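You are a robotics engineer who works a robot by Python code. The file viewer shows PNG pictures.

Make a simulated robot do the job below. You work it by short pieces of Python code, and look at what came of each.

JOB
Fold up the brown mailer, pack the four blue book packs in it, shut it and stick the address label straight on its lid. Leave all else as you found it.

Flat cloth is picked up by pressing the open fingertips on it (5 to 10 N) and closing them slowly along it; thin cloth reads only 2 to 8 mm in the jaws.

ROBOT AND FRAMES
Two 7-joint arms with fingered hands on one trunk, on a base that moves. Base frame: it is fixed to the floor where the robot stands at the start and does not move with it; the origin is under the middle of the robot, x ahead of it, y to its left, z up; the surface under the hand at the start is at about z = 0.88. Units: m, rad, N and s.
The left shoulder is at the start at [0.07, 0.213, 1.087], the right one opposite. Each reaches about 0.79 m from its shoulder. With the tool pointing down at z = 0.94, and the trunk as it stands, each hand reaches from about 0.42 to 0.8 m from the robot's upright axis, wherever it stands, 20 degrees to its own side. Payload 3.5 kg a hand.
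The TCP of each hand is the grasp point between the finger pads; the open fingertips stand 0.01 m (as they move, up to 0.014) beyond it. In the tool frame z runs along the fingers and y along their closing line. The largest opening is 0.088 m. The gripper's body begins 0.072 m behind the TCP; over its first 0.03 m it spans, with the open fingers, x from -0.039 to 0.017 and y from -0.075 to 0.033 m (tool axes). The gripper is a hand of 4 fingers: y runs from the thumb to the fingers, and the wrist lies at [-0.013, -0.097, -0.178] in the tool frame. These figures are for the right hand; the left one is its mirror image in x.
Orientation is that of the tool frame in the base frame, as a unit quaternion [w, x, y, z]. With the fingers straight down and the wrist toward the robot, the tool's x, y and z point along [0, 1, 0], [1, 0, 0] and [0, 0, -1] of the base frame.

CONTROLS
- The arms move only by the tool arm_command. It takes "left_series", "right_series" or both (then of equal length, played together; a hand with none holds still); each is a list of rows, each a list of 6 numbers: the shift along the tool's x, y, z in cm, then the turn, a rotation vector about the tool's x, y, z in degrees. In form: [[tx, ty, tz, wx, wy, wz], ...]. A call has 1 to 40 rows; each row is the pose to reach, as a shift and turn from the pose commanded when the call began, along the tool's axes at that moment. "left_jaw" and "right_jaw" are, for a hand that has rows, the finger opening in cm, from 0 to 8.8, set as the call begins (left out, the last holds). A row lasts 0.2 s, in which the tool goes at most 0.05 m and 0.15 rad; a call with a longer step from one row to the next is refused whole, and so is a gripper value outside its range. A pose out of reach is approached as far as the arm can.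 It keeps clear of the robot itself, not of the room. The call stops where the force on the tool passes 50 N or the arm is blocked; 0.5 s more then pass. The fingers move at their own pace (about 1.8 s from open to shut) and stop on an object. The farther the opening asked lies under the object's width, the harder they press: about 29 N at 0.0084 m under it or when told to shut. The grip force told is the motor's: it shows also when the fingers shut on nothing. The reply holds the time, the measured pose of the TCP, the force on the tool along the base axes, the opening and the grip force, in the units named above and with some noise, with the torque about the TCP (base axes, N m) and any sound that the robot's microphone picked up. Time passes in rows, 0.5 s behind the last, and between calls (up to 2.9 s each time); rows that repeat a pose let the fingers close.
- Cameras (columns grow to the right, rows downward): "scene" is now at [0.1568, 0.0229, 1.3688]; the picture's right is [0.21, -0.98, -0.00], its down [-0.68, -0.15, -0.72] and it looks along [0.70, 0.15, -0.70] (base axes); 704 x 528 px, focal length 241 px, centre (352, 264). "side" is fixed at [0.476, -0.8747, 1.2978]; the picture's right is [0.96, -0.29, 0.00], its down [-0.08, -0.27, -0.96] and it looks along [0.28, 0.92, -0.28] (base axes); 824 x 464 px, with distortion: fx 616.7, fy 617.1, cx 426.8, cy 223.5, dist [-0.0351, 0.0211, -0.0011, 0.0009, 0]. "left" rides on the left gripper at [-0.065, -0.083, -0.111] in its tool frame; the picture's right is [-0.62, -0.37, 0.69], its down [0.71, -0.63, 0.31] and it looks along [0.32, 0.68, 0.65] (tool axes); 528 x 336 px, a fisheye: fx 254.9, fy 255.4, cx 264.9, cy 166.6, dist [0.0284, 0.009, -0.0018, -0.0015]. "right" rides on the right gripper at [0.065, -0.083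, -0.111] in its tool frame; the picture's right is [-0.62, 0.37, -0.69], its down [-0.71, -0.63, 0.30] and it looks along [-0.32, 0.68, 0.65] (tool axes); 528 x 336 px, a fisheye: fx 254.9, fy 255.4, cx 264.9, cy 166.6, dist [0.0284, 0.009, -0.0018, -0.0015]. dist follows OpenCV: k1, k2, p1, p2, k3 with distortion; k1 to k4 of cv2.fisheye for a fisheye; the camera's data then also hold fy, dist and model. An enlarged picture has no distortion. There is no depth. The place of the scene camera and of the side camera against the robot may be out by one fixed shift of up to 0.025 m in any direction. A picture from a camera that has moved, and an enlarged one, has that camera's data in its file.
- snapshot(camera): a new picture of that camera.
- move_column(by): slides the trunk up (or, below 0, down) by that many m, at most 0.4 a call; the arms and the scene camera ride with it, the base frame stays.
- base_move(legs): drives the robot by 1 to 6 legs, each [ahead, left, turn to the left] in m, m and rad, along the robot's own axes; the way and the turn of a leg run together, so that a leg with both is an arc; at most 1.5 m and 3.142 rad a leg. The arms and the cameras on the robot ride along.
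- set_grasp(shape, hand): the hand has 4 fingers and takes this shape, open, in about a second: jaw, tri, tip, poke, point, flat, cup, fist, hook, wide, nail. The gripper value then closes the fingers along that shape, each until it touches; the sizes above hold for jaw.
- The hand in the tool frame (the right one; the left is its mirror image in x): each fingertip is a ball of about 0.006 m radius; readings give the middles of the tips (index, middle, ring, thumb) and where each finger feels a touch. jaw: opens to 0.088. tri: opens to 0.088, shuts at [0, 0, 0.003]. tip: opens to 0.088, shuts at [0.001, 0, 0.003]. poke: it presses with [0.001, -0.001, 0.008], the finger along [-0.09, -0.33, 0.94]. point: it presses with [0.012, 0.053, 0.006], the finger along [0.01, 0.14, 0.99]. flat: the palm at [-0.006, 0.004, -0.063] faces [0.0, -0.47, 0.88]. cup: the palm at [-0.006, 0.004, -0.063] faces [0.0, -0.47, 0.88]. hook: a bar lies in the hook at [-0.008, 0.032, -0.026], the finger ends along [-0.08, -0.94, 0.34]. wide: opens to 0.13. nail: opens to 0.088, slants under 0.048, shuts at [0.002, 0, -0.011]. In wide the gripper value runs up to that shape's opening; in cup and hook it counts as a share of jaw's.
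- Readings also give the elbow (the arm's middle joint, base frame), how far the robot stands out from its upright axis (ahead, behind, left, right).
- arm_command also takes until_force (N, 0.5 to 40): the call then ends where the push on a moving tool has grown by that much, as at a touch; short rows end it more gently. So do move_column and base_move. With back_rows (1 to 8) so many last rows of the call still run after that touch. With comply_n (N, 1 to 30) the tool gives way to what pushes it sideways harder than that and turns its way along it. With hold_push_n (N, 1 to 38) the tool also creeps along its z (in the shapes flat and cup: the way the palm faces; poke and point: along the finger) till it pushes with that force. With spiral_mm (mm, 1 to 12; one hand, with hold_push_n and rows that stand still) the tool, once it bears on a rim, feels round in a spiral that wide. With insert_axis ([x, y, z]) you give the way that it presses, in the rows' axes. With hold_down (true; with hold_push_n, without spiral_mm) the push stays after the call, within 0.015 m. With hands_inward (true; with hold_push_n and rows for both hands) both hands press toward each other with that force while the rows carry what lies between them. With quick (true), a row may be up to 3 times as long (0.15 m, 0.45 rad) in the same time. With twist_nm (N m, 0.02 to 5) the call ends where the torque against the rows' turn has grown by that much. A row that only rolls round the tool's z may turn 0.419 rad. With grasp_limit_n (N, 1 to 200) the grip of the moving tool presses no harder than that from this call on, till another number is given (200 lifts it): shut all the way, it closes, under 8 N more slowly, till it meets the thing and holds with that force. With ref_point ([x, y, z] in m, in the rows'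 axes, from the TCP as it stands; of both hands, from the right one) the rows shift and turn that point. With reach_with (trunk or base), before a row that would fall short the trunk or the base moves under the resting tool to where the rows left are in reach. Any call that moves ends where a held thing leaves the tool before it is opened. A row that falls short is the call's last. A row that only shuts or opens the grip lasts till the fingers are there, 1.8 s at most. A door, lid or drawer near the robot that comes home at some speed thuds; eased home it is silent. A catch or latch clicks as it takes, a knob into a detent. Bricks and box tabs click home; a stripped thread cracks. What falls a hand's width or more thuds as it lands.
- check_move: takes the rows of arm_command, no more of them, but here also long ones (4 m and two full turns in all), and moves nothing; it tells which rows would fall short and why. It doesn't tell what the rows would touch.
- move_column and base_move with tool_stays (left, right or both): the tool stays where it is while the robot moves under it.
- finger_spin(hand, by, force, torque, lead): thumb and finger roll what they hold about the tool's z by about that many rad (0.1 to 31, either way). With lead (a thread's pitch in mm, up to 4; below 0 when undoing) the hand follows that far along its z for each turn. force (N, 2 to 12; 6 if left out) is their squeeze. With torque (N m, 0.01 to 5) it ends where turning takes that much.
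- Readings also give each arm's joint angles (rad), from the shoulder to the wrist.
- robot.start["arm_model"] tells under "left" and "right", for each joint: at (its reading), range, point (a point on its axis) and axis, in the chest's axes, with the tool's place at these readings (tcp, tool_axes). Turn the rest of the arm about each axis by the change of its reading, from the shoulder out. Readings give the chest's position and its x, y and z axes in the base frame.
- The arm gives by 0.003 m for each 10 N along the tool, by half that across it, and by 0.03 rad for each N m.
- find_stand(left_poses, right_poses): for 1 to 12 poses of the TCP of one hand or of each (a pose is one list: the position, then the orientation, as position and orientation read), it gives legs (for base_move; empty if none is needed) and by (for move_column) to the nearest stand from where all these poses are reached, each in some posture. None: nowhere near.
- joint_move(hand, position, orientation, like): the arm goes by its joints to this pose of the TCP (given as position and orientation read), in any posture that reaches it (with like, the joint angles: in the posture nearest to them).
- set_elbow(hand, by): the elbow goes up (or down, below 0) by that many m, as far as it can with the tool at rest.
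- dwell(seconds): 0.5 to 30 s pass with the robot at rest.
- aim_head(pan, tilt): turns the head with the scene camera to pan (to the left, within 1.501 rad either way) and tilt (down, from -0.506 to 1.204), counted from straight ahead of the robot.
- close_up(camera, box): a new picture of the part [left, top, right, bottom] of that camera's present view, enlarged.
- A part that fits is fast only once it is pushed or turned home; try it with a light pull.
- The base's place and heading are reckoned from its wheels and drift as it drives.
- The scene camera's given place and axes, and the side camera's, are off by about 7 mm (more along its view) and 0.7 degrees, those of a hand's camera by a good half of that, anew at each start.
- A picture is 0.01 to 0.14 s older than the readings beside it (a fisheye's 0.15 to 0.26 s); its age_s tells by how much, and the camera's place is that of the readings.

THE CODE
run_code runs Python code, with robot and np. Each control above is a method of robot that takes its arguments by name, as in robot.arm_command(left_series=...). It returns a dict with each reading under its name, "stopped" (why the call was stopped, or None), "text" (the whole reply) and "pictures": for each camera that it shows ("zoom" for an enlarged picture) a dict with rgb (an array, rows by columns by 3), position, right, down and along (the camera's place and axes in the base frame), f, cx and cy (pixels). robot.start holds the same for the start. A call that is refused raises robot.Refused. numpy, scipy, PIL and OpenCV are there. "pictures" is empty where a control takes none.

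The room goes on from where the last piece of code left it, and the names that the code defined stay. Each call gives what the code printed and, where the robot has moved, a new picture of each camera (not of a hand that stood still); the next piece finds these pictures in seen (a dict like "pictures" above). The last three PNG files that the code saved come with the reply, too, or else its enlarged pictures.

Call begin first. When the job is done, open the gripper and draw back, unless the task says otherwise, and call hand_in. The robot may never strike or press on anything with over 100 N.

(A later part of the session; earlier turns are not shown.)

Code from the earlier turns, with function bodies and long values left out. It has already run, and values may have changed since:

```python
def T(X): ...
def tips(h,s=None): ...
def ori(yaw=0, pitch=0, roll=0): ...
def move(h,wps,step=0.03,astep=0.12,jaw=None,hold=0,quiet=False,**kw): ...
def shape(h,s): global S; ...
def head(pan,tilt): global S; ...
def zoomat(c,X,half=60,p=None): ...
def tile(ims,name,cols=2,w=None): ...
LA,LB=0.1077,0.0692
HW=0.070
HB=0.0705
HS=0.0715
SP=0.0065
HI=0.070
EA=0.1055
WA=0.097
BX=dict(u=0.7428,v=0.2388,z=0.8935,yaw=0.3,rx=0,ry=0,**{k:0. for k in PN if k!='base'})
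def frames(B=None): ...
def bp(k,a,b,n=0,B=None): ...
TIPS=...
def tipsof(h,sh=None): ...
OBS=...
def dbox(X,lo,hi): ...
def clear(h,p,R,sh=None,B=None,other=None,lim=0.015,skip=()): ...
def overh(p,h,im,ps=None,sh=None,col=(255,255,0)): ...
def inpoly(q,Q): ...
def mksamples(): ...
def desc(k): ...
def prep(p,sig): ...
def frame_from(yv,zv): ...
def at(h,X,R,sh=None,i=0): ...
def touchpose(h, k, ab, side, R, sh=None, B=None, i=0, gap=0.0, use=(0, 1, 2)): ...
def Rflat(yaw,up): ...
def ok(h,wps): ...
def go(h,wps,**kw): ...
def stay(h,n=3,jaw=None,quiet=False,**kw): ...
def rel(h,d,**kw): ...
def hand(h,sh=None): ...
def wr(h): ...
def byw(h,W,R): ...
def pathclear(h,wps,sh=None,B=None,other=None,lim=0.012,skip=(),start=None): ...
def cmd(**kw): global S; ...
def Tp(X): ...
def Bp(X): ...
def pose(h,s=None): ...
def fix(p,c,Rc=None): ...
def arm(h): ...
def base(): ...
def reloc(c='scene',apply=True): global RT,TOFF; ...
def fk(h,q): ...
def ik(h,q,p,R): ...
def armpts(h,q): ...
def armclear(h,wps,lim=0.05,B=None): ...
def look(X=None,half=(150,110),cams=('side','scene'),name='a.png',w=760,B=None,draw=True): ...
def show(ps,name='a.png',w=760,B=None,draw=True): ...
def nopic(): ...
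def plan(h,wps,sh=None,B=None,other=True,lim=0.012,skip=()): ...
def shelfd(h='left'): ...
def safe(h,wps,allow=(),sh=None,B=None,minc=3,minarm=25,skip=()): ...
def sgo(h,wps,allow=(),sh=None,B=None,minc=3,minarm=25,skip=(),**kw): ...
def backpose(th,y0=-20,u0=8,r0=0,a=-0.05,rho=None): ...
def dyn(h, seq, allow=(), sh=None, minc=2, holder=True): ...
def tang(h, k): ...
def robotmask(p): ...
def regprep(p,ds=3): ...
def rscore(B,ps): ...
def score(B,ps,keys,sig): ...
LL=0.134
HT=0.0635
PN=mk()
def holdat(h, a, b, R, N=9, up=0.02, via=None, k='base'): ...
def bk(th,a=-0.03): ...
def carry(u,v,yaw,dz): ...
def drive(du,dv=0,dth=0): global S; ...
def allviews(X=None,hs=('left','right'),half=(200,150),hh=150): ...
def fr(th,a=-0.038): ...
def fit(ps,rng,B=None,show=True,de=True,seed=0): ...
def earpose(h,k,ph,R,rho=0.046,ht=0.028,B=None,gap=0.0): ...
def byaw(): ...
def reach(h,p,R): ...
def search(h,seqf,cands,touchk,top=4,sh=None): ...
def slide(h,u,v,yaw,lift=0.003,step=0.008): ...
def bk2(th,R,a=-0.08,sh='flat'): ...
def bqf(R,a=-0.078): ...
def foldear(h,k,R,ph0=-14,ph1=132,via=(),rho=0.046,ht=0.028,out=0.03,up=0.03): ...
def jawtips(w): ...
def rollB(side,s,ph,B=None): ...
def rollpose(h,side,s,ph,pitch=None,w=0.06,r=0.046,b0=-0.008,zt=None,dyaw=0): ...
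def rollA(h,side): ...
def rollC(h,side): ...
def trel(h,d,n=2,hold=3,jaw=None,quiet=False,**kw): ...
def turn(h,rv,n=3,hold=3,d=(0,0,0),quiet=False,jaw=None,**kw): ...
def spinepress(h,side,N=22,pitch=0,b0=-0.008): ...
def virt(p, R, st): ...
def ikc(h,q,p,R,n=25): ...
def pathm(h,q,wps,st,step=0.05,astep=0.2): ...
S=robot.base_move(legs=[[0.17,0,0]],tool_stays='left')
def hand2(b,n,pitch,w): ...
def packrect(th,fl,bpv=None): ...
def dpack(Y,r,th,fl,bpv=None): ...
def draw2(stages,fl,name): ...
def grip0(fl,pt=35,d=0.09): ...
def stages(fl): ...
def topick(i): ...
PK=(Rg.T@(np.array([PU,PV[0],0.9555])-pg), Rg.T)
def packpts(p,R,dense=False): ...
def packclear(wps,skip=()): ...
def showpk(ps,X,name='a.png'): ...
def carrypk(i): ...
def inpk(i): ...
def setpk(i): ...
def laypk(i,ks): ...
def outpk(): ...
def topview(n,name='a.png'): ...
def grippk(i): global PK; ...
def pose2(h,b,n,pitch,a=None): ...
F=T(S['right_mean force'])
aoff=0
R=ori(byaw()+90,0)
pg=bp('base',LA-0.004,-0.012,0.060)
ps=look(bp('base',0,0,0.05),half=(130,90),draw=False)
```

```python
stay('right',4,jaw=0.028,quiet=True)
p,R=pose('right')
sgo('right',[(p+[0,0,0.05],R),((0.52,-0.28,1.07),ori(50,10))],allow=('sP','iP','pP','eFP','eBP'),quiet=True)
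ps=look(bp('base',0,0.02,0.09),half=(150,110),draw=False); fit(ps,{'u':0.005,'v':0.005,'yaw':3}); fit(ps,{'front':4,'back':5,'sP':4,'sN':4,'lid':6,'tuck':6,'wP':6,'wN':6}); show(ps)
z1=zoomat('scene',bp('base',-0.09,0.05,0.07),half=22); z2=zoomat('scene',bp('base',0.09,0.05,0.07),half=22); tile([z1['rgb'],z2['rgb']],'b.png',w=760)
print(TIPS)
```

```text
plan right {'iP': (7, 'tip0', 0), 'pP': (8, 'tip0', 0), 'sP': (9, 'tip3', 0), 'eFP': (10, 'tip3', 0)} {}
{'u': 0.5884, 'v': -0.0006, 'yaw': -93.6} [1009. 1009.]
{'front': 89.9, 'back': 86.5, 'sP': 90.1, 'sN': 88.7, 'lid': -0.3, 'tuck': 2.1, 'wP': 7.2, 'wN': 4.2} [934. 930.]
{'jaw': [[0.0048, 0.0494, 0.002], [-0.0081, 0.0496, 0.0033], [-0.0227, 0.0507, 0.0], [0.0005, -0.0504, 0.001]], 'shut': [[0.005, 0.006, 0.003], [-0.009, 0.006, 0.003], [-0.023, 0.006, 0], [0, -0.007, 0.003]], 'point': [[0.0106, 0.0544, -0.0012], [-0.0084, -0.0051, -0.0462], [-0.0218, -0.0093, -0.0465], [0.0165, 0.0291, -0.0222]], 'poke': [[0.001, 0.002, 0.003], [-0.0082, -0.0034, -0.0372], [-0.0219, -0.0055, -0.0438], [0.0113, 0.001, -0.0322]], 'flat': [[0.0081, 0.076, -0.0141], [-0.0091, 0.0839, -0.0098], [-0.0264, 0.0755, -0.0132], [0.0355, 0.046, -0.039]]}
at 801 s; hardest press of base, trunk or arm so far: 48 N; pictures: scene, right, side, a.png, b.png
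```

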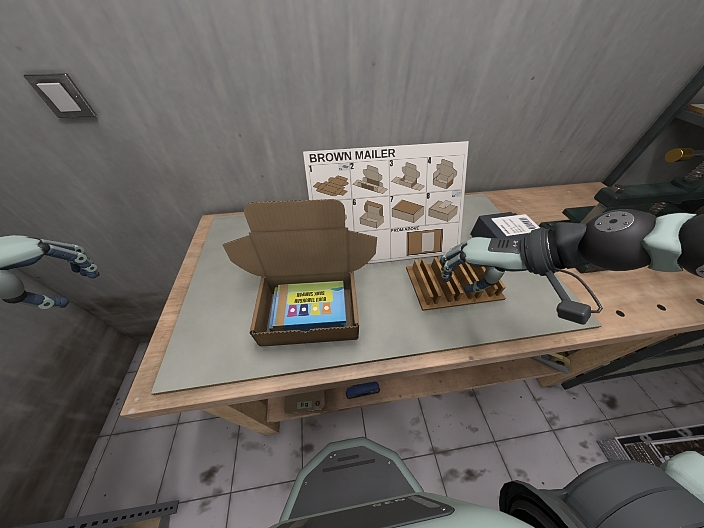

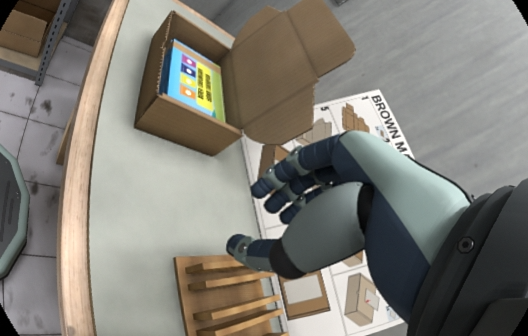

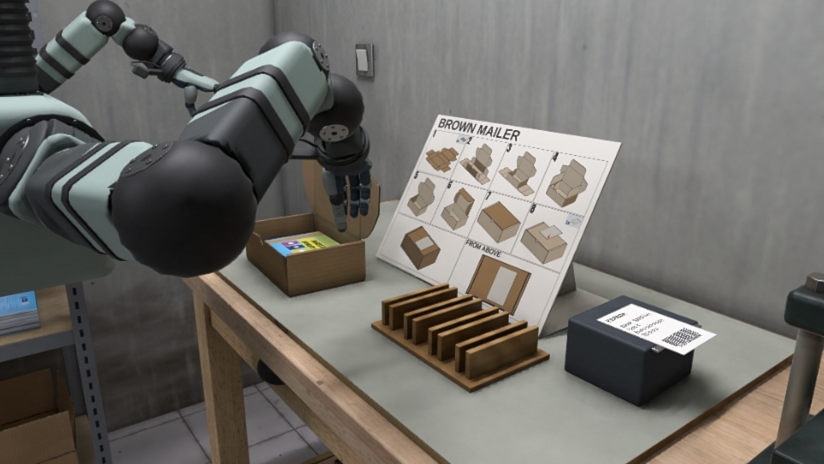

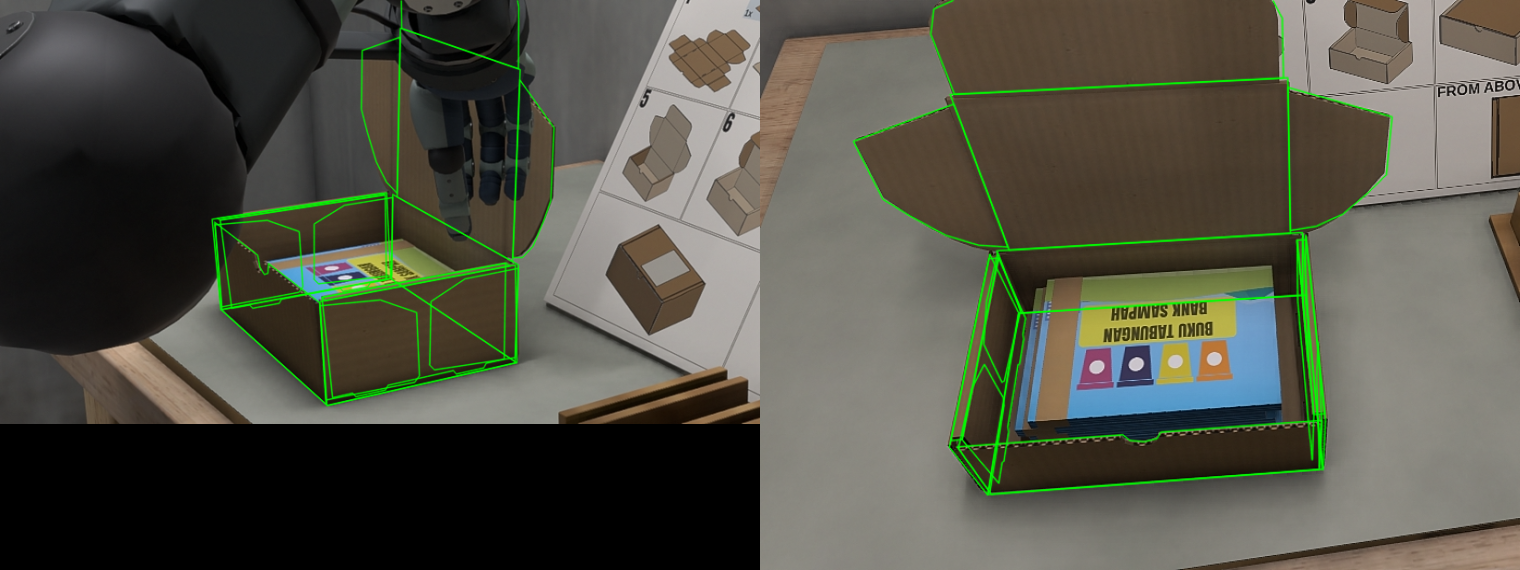

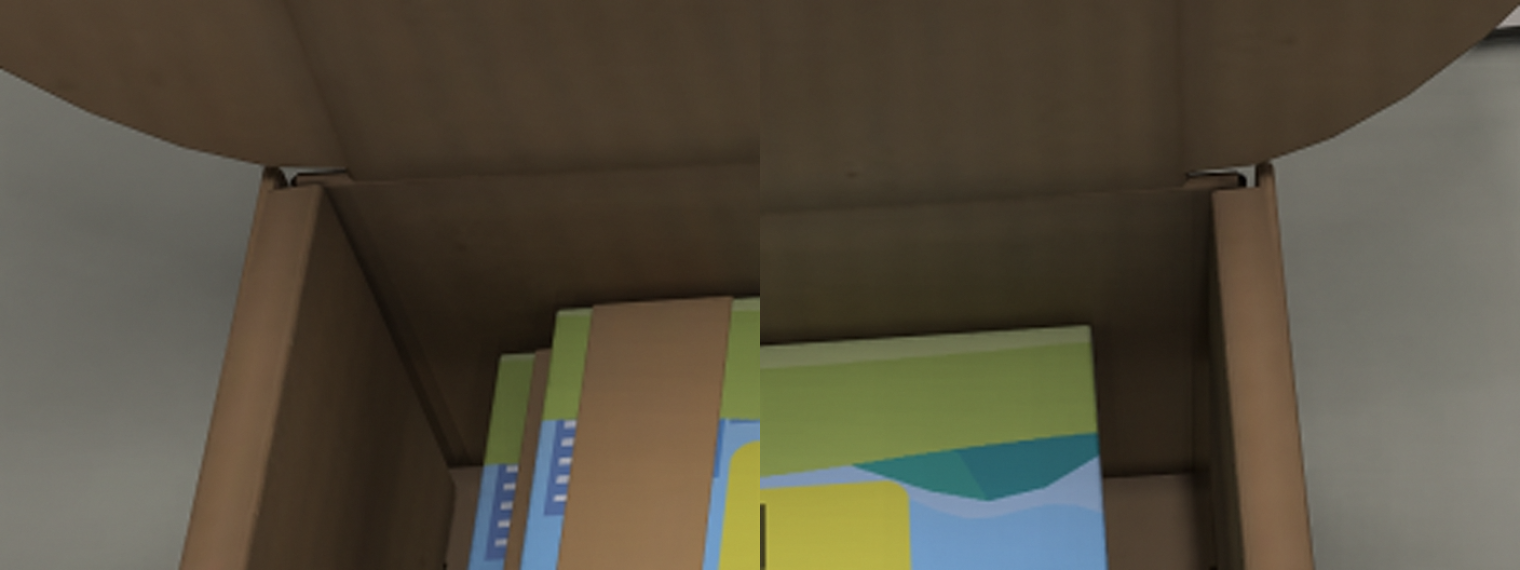

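```python
YL=0.1397; YT=0.2737
def tuckpose(h,tau,R,sh,t=0.05,a=0.012,B=None,gap=0.0,use=(0,1,2),i=1):
    B={**(B or BX),'tuck':tau}; return touchpose(h,'tuck',(a,YT+t),-1,R,sh,B,i=i,use=use,gap=gap),R,B
def stoppose(h,R,sh,a,s=0.10,gap=0.0,B=None):
    return touchpose(h,'lid',(a,YL+s),+1,R,sh,B,i=1 if sh=='flat' else 0,use=(0,1,2) if sh=='flat' else (0,),gap=gap),R
qL=S['left_joint angles']; qR=S['right_joint angles']
JW=jawtips(0.06)
for st in [(0.0,0.0,0,0),(0.06,0.0,0,0),(0.0,0,0,-0.08),(0.06,0,0,0.06)]:
    o=[]
    for yw,up in [(-15,0),(-30,0),(-30,-10),(-45,0)]:
        p,R=stoppose('left',Rflat(yw,up),'flat',-0.015); o.append(round(float(ikc('left',qL,*virt(p,R,st),n=15)[0]),2))
    o2=[]
    for c in [(0,20,0),(15,20,0),(15,35,0),(30,30,0)]:
        o2.append([round(float(ikc('right',qR,*virt(*tuckpose('right',tau,ori(*c),JW)[:2],st),n=15)[0]),2) for tau in(0,100)])
    print(st,o,o2)
for yw,up in [(-15,0),(-30,0),(-30,-10),(-45,0)]:
    pl,Rl=stoppose('left',Rflat(yw,up),'flat',-0.015)
    print(yw,up,clear('left',pl,Rl,'flat',{**BX,'tuck':105},lim=0.02))
    for c in [(0,20,0),(15,20,0),(15,35,0),(30,30,0)]:
        best={}
        for tau in range(0,106,15):
            p,R,B=tuckpose('right',tau,ori(*c),JW)
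            for d,k,l in clear('right',p,R,JW,B,('left',pl,Rl,'flat'),0.015):
                if l[:3]=='tip' and k=='tuck' and l!='tip3': continue
                if k not in best or d<best[k][0]: best[k]=(d,l,tau)
        print('   ',c,best)
nopic()
```

```text
(0.0, 0.0, 0, 0) [0.4, 0.82, 0.61, 0.59] [[0.44, 0.44], [0.58, 0.5], [0.67, 0.56], [0.66, 0.6]]
(0.06, 0.0, 0, 0) [0.31, 0.55, 0.48, 0.56] [[0.47, 0.42], [0.51, 0.48], [0.52, 0.34], [0.6, 0.36]]
(0.0, 0, 0, -0.08) [0.5, 0.62, 0.64, 0.64] [[0.37, 0.46], [0.51, 0.5], [0.55, 0.5], [0.56, 0.56]]
(0.06, 0, 0, 0.06) [0.36, 0.52, 0.58, 0.57] [[0.47, 0.37], [0.5, 0.44], [0.57, 0.35], [0.63, 0.35]]
-15 0 [(-1, 'front', 'flange'), (-1, 'lid', 'tip1'), (9, 'lid', 'f1'), (9, 'tuck', 'f0'), (20, 'iN', 'flange')]
    (0, 20, 0) {'tuck': (-2, 'f0', 0), 'other:f0': (15, 'tip0', 105)}
    (15, 20, 0) {'tuck': (-2, 'f0', 0), 'other:f0': (15, 'tip0', 105)}
    (15, 35, 0) {'tuck': (-5, 'f0', 0), 'other:f0': (15, 'tip0', 105)}
    (30, 30, 0) {'tuck': (-4, 'f0', 0), 'other:f0': (15, 'tip0', 105), 'other:tip3': (49, 'tip3', 60)}
-30 0 [(-11, 'front', 'flange'), (-10, 'iN', 'flange'), (-10, 'pN', 'flange'), (-7, 'eFN', 'flange'), (-6, 'sN', 'flange'), (-1, 'lid', 'tip2'), (8, 'lid', 'f2'), (9, 'tuck', 'f0')]
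    (0, 20, 0) {'tuck': (-2, 'f0', 0), 'other:f0': (20, 'tip0', 105)}
    (15, 20, 0) {'tuck': (-2, 'f0', 0), 'other:f0': (19, 'tip0', 105)}
    (15, 35, 0) {'tuck': (-5, 'f0', 0), 'other:f0': (19, 'tip0', 105), 'other:tip3': (30, 'tip3', 90)}
    (30, 30, 0) {'tuck': (-4, 'f0', 0), 'other:tip3': (45, 'tip3', 75), 'other:f0': (20, 'tip0', 105)}
-30 -10 [(-1, 'lid', 'tip2'), (1, 'tuck', 'f0'), (8, 'lid', 'f2'), (19, 'pN', 'flange'), (19, 'sN', 'flange')]
    (0, 20, 0) {'tuck': (-2, 'f0', 0), 'other:f0': (13, 'tip0', 105)}
    (15, 20, 0) {'tuck': (-2, 'f0', 0), 'other:f0': (13, 'tip0', 105)}
    (15, 35, 0) {'tuck': (-5, 'f0', 0), 'other:f0': (13, 'tip0', 105), 'other:tip3': (29, 'tip3', 75)}
    (30, 30, 0) {'tuck': (-4, 'f0', 0), 'other:tip3': (45, 'tip3', 60), 'other:f0': (13, 'tip0', 105)}
-45 0 [(-7, 'sN', 'flange'), (-6, 'pN', 'flange'), (-1, 'eFN', 'flange'), (-1, 'front', 'flange'), (-1, 'iN', 'flange'), (-1, 'lid', 'tip2'), (6, 'lid', 'f2'), (9, 'tuck', 'f0')]
    (0, 20, 0) {'tuck': (-2, 'f0', 0), 'other:f0': (23, 'tip0', 105)}
    (15, 20, 0) {'tuck': (-2, 'f0', 0), 'other:f0': (24, 'tip0', 105)}
    (15, 35, 0) {'tuck': (-5, 'f0', 0), 'other:tip0': (40, 'tip3', 0), 'other:f0': (24, 'tip0', 105), 'other:tip3': (33, 'tip3', 90)}
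    (30, 30, 0) {'tuck': (-4, 'f0', 0), 'other:f0': (25, 'tip0', 105)}
at 801 s; hardest press of base, trunk or arm so far: 48 N; pictures: n.png
```

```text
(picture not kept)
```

```python
sgo('left',[((0.56,0.17,1.10),ori(-20,15))],quiet=True); print(shelfd())
drive(-0.12,0,0); print(shelfd()); drive(0,0.045,0); print(shelfd())
head(-0.1,0.7); reloc(); print(base())
shape('left','flat')
Rl=Rflat(-28,-12); pl,_=stoppose('left',Rl,'flat',-0.015,s=0.094,gap=0.0)
bd=frames()['base'][0][:,1]
sgo('left',[(pl-bd*0.07+[0,0.03,0.03],Rl),(pl-bd*0.02,Rl)],quiet=True); print(shelfd())
ps=look(bp('base',0,0.02,0.11),half=(150,110),draw=False); fit(ps,{'u':0.005,'v':0.005,'yaw':3}); show(ps); print(tips('left'), tipsof('left'))
```

```text
0.181
t=804.5 stopped=None
   hardest press of base, trunk or arm so far: 48 N | stops so far: 3
0.183
t=806.0 stopped=None
   hardest press of base, trunk or arm so far: 48 N | stops so far: 3
0.135
reloc n 73 d [ 0.0025  0.0019 -0.1316] med px 0.07
(array([ 0.0113, -0.0082]), np.float64(0.6865232519434693))
0.241
{'u': 0.5885, 'v': 0.0001, 'yaw': -93.5} [926. 926.]
[[ 0.623  -0.0022  1.0646]
 [ 0.6405  0.0102  1.0673]
 [ 0.6418  0.0316  1.0645]
 [ 0.5808 -0.0069  1.0495]] [[-0.0101  0.0812 -0.0214]
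 [ 0.009   0.0894 -0.0156]
 [ 0.0286  0.0816 -0.0204]
 [-0.0339  0.047  -0.0388]]
at 810 s; hardest press of base, trunk or arm so far: 48 N; pictures: scene, right, left, side, a.png
```

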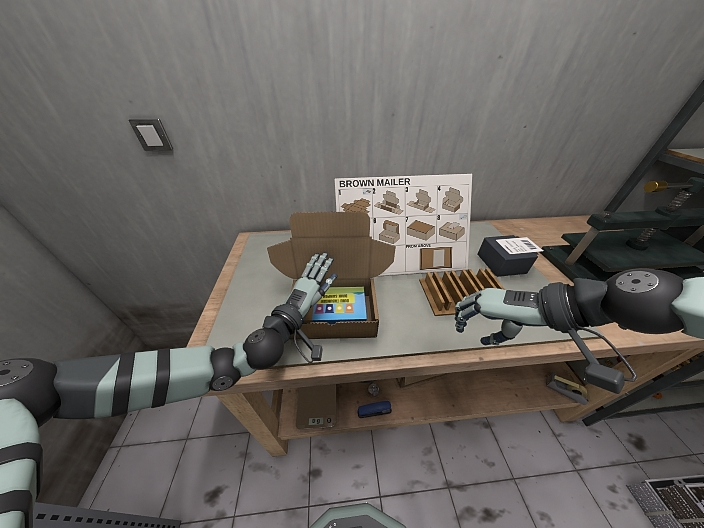

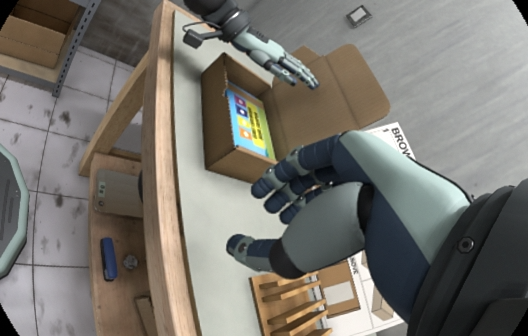

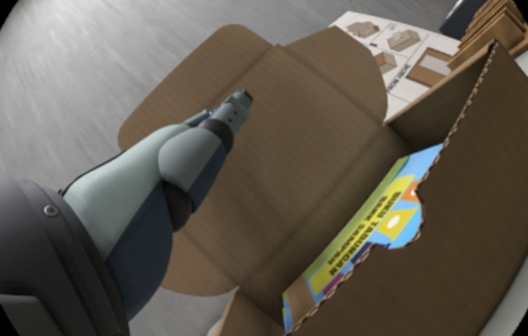

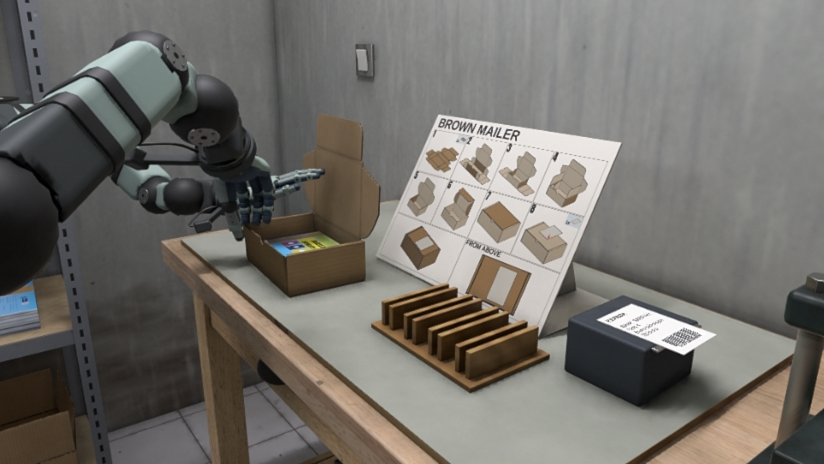

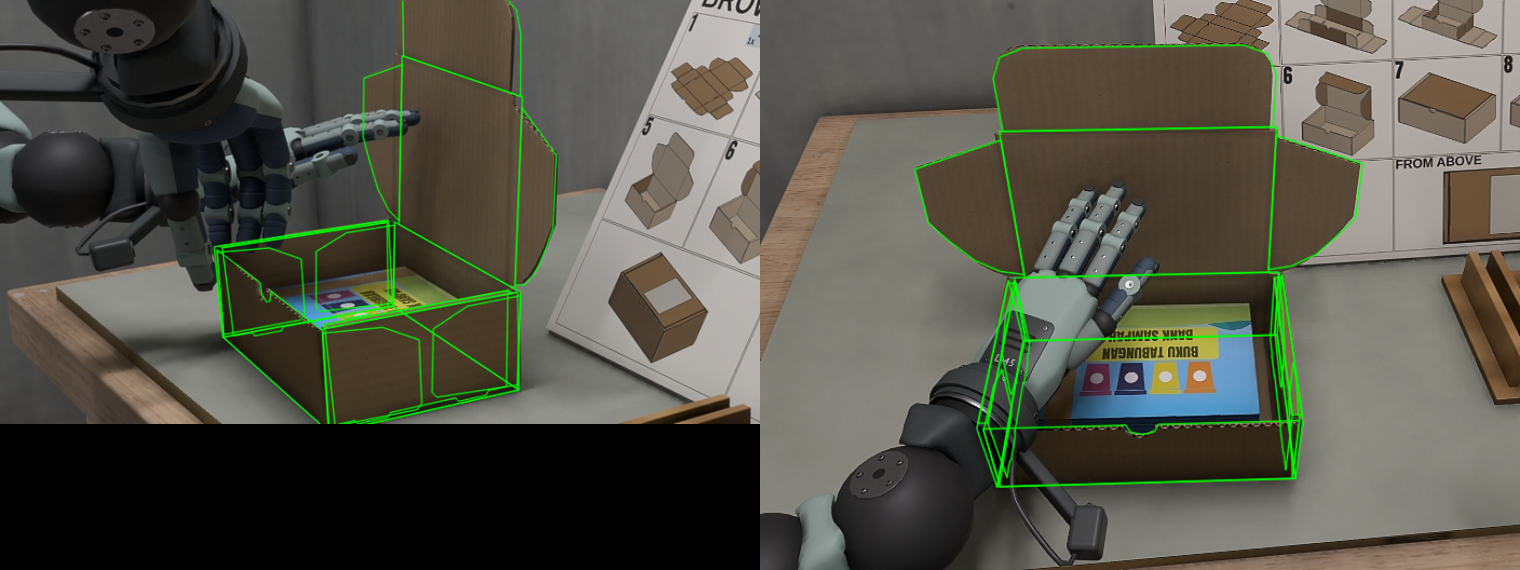

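```python
def stoppose(h,R,a,s=0.096,gap=0.0,B=None): return touchpose(h,'lid',(a,YL+s),+1,R,None,B,i=1,use=(0,1,2),gap=gap),R
pl,_=stoppose('left',Rl,0.0,gap=0.001)
sgo('left',[(pl,Rl)],allow=('lid',),step=0.006,hold=2)
stay('right',5,jaw=0.06,quiet=True)
RT1=ori(12,8)
p0,_,_=tuckpose('right',-14,RT1,None,t=0.052,a=0.01)
p,R=pose('right')
sgo('right',[((0.50,-0.20,1.20),ori(25,10)),(p0+[-0.02,0,0.05],RT1),(p0+[0,0,0.04],RT1),(p0,RT1)],step=0.025,hold=2)
ps=look(bp('base',0,0.04,0.15),half=(150,110))
```

```text
plan left {'lid': (0, 'tip2', 2)} {}
t=811.9 stopped=None
L p=[0.6153 0.01   0.9817] y=[ 0.57 -0.3   0.77] z=[ 0.68 -0.37 -0.64] F=[0.2 0.5 0.7] w=0.0000 g=0.1 mF=[ 0.01 -0.19  0.29]
   hardest press of base, trunk or arm so far: 48 N | stops so far: 3
t=819.5 stopped=None
R p=[ 0.6619 -0.0141  1.1398] y=[0.97 0.21 0.14] z=[ 0.14  0.03 -0.99] F=[ 1.1 -0.5  0. ] w=0.0578 g=0.1 mF=[ 0.04 -0.1   0.04]
   hardest press of base, trunk or arm so far: 48 N | stops so far: 3
at 819 s; hardest press of base, trunk or arm so far: 48 N; pictures: scene, right, left, side, a.png
```

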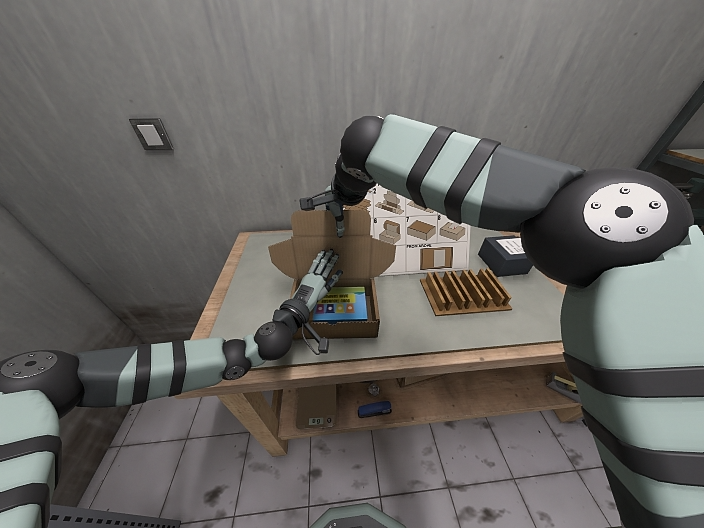

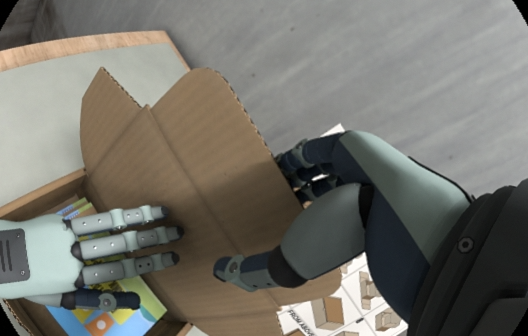

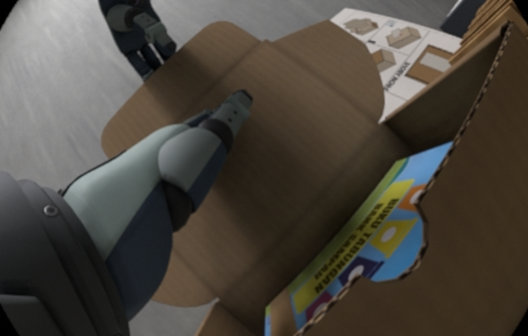

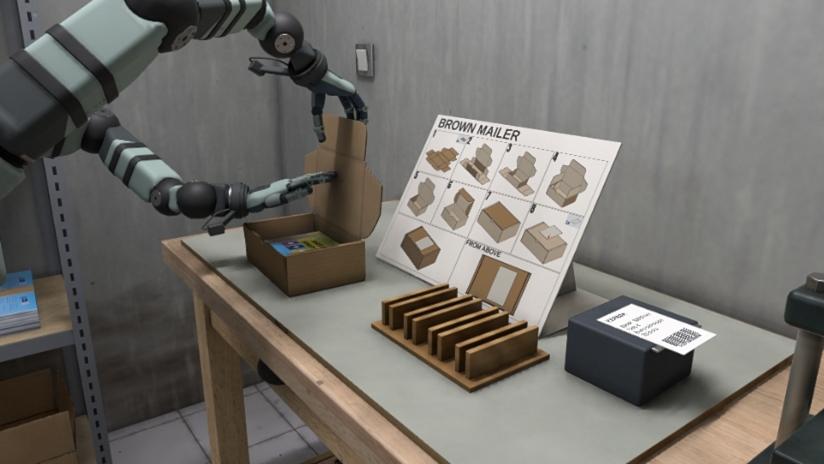

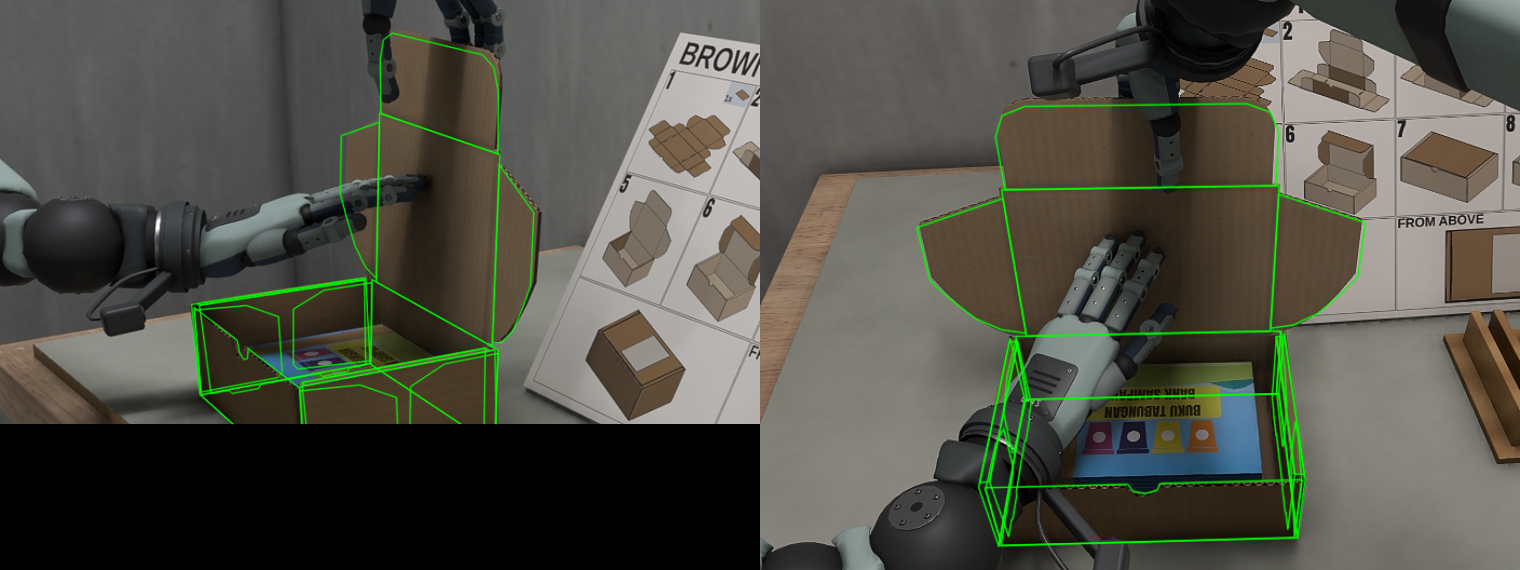

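```python
def tk(tau,**k): return tuckpose('right',tau,RT1,None,t=0.052,a=0.01,**k)
w=dyn('right',[tk(t) for t in range(0,106,8)],allow=('tuck',),minc=-4)
def Fs(): return [T(S[h+'_mean force']).round(2) if h+'_mean force' in S else T(S[h+'_wrist_force']).round(1) for h in('left','right')]
for seg in([0,10,20],[30,40],[50,60]):
    move('right',[tk(t)[:2] for t in seg],step=0.005,hold=4,quiet=True); print(seg[-1],tang('right','tuck'),Fs())
pa=look(bp('base',0,0.04,0.15),half=(150,110),B={**BX,'tuck':60},name='b.png')
move('right',[tk(t)[:2] for t in (50,40,30,20,10,0)],step=0.005,hold=4,quiet=True); print(tang('right','tuck'),Fs())
ps=look(bp('base',0,0.04,0.15),half=(150,110),draw=False); fit(ps,{'u':0.005,'v':0.005,'yaw':3,'lid':6,'tuck':(-5,50)}); show(ps)
```

```text
dyn {'other:f0': (11, 'tip0', 13)} holder {'lid': (0, 'tip2', 0), 'tuck': (7, 'f0', 13)} arm {}
20 [20.2] [array([-3.82,  0.25, -0.29]), array([ 2.51, -0.33,  0.38])]
40 [37.7] [array([-4.09,  0.7 , -1.52]), array([ 2.93, -0.61, -0.47])]
60 [54.5] [array([-5.2 ,  0.35, -2.  ]), array([3.54, 0.21, 2.28])]
[0.9] [array([ 0.07,  0.24, -0.14]), array([ 0.27, -0.14,  0.25])]
{'u': 0.5935, 'v': 0.0026, 'yaw': -95.5, 'lid': -5.7, 'tuck': 18.8} [501. 501.]
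at 830 s; hardest press of base, trunk or arm so far: 48 N; pictures: scene, right, side, b.png, a.png
```

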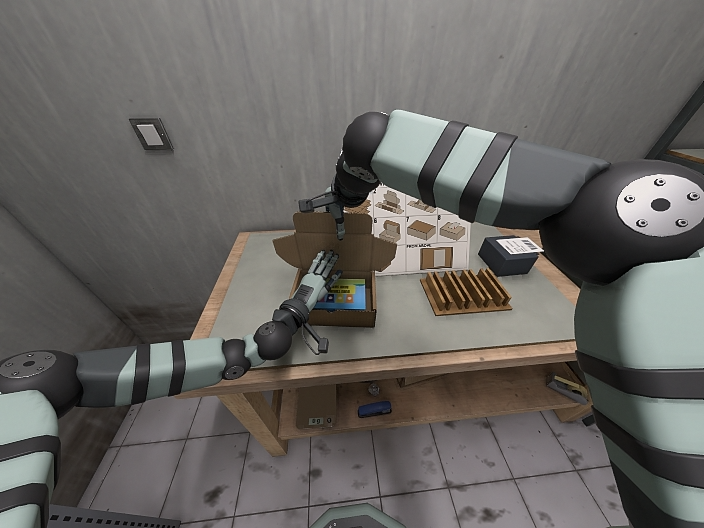

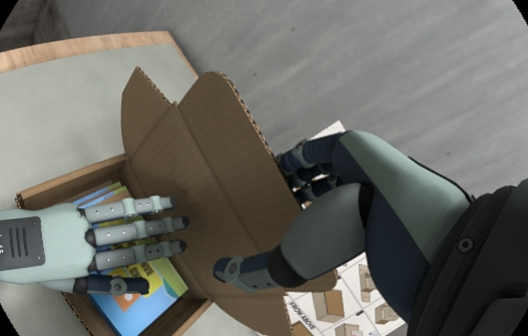

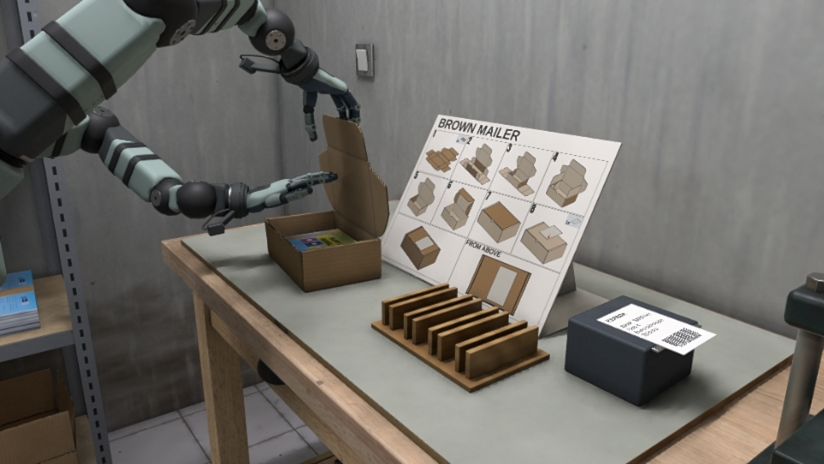

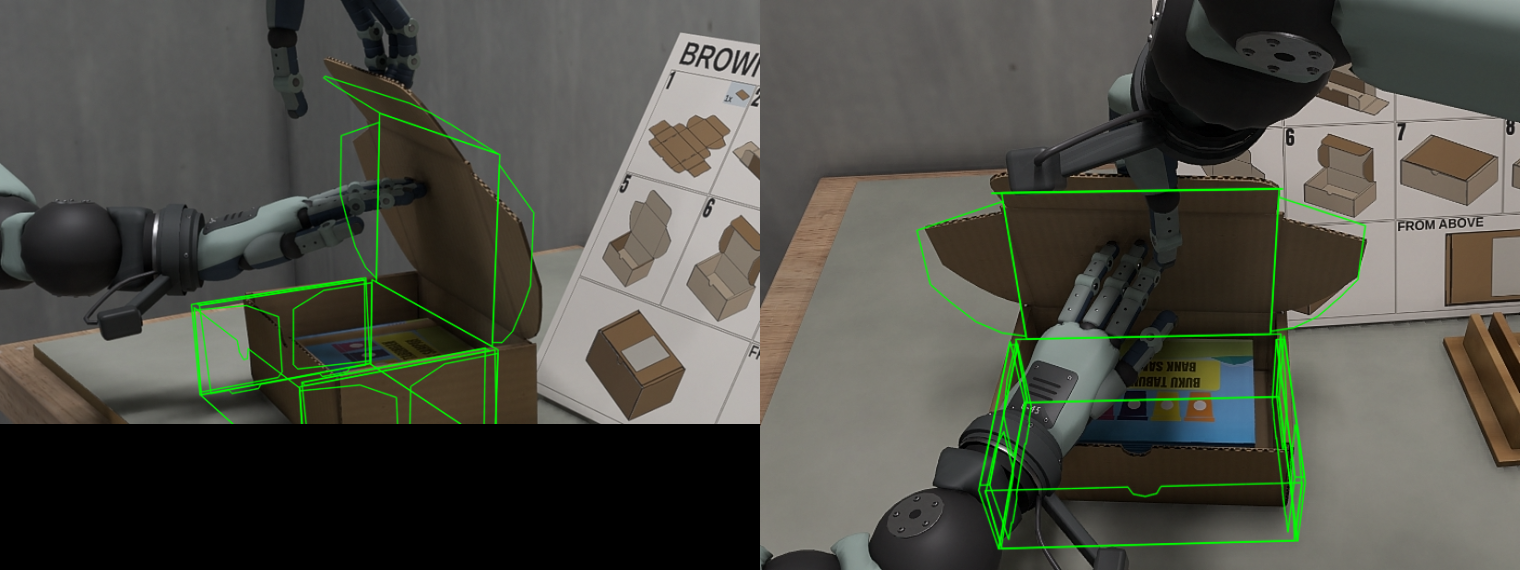

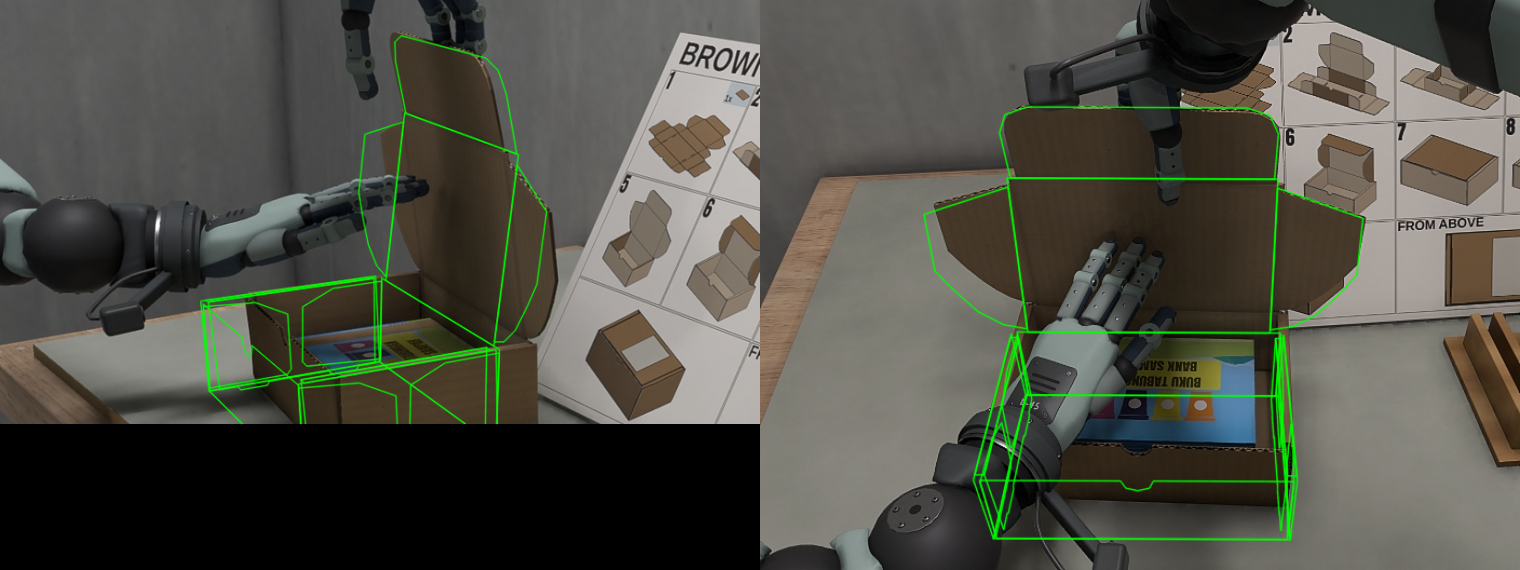

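```python
B0=dict(BX); BX.update(u=0.622,v=0.0,yaw=-94,lid=12,tuck=5)
Ba=dict(BX,lid=22,tuck=30)
fit(pa,{'u':0.02,'v':0.012,'yaw':6,'lid':15,'tuck':25},B=Ba); print(Ba['lid'],Ba['tuck'],Ba['back']); show(pa,'b.png',B=Ba)
fit(ps,{'u':0.02,'v':0.012,'yaw':6,'lid':15,'tuck':20}); show(ps)
```

```text
{'u': 0.6234, 'v': -0.0018, 'yaw': -97.0, 'lid': 20.6, 'tuck': 20.0} [775. 807.]
20.56073091904071 20.040679799991395 86.52019443069403
{'u': 0.6242, 'v': -0.0025, 'yaw': -97.3, 'lid': 9.0, 'tuck': 7.1} [842. 838.]
at 830 s; hardest press of base, trunk or arm so far: 48 N; pictures: b.png, a.png
```

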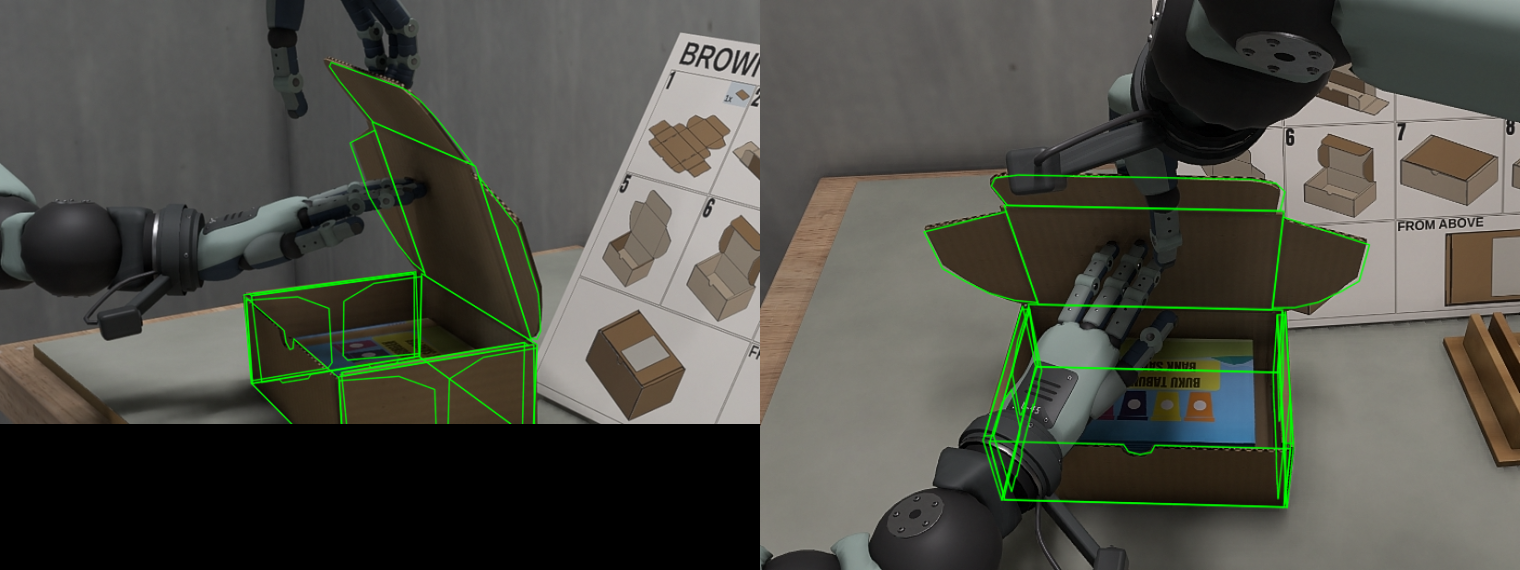

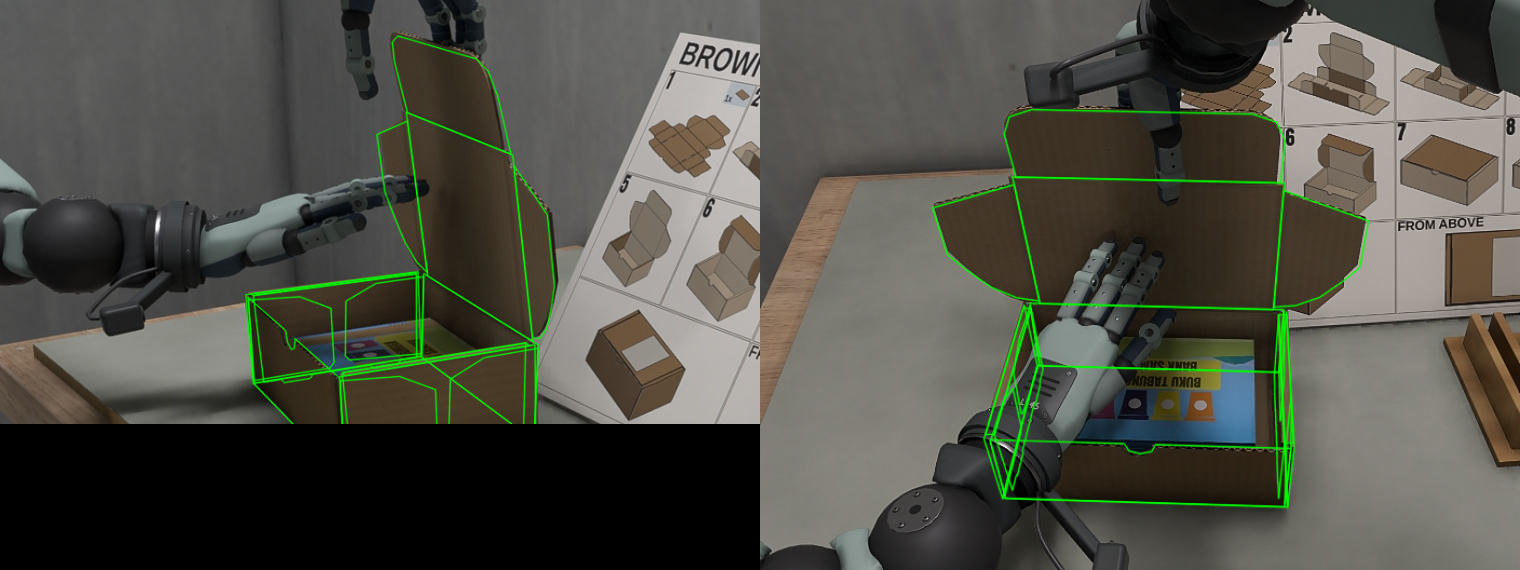

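```python
Bp_=dict(BX,lid=16)
for up in (-8,-4,0,4,8):
    R=Rflat(-28+byaw(),up); p,_=stoppose('left',R,0.0,s=0.121,B=Bp_)
    print(up,clear('left',p,R,None,dict(Bp_,tuck=60),lim=0.02)[:5],[min([d for d,k,l in clear('left',p,R,None,dict(Bp_,tuck=t),lim=0.03) if k=='tuck']) for t in(60,70,80)], reach('left',p,R))
nopic()
```

```text
-8 [(-1, 'lid', 'tip2'), (7, 'lid', 'f2'), (8, 'tuck', 'f2'), (8, 'tuck', 'tip1')] [8, 3, -7] (np.True_, 0.7311639981155353)
-4 [(-1, 'lid', 'tip2'), (8, 'lid', 'f2'), (8, 'tuck', 'tip1'), (9, 'tuck', 'f2')] [8, 6, -3] (np.True_, 0.7504127593020833)
0 [(-1, 'lid', 'tip2'), (8, 'lid', 'f2'), (8, 'tuck', 'tip1'), (10, 'tuck', 'f2'), (16, 'front', 'flange')] [8, 7, 0] (np.True_, 0.6334939633897165)
4 [(-1, 'lid', 'tip2'), (6, 'front', 'flange'), (8, 'lid', 'f2'), (8, 'sN', 'flange'), (8, 'tuck', 'tip1')] [8, 7, 3] (np.True_, 0.526371686889789)
8 [(-5, 'front', 'flange'), (-1, 'lid', 'tip2'), (1, 'eFN', 'flange'), (1, 'iN', 'flange'), (2, 'pN', 'flange')] [8, 7, 6] (np.True_, 0.4275684535126232)
at 830 s; hardest press of base, trunk or arm so far: 48 N; pictures: n.png
```

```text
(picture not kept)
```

```python
Bp_=dict(BX,lid=14)
Rl=Rflat(-28+byaw(),-1); pl,_=stoppose('left',Rl,0.0,s=0.121,B=Bp_); bd=frames()['base'][0][:,1]
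p,R=pose('left')
sgo('left',[(p-bd*0.012,R),(pl-bd*0.005,Rl),(pl,Rl)],allow=('lid',),step=0.008,hold=2,quiet=True)
RT1=ori(10+byaw(),8)
def tk(tau,B=None): return tuckpose('right',tau,RT1,None,t=0.054,a=0.004,B=B or Bp_)
for seg in([8,15,22],[30,40]):
    move('right',[tk(t)[:2] for t in seg],step=0.005,hold=4,quiet=True); print(seg[-1],Fs())
pa=look(bp('base',0,0.04,0.15),half=(150,110),draw=False); Ba=dict(Bp_,tuck=35)
fit(pa,{'u':0.025,'v':0.008,'yaw':5,'lid':15,'tuck':25},B=Ba); show(pa,B=Ba)
```

```text
plan left {'other:tip3': (41, 'f0', 5), 'lid': (10, 'tip2', 6)} {}
22 [array([-3.88,  1.13, -1.26]), array([ 3.19, -0.4 ,  0.58])]
40 [array([-6.01,  0.63, -2.21]), array([ 4.47, -0.17,  1.86])]
{'u': 0.6256, 'v': -0.0035, 'yaw': -97.8, 'lid': 14.6, 'tuck': 37.2} [807. 808.]
at 838 s; hardest press of base, trunk or arm so far: 48 N; pictures: scene, right, left, side, a.png
```

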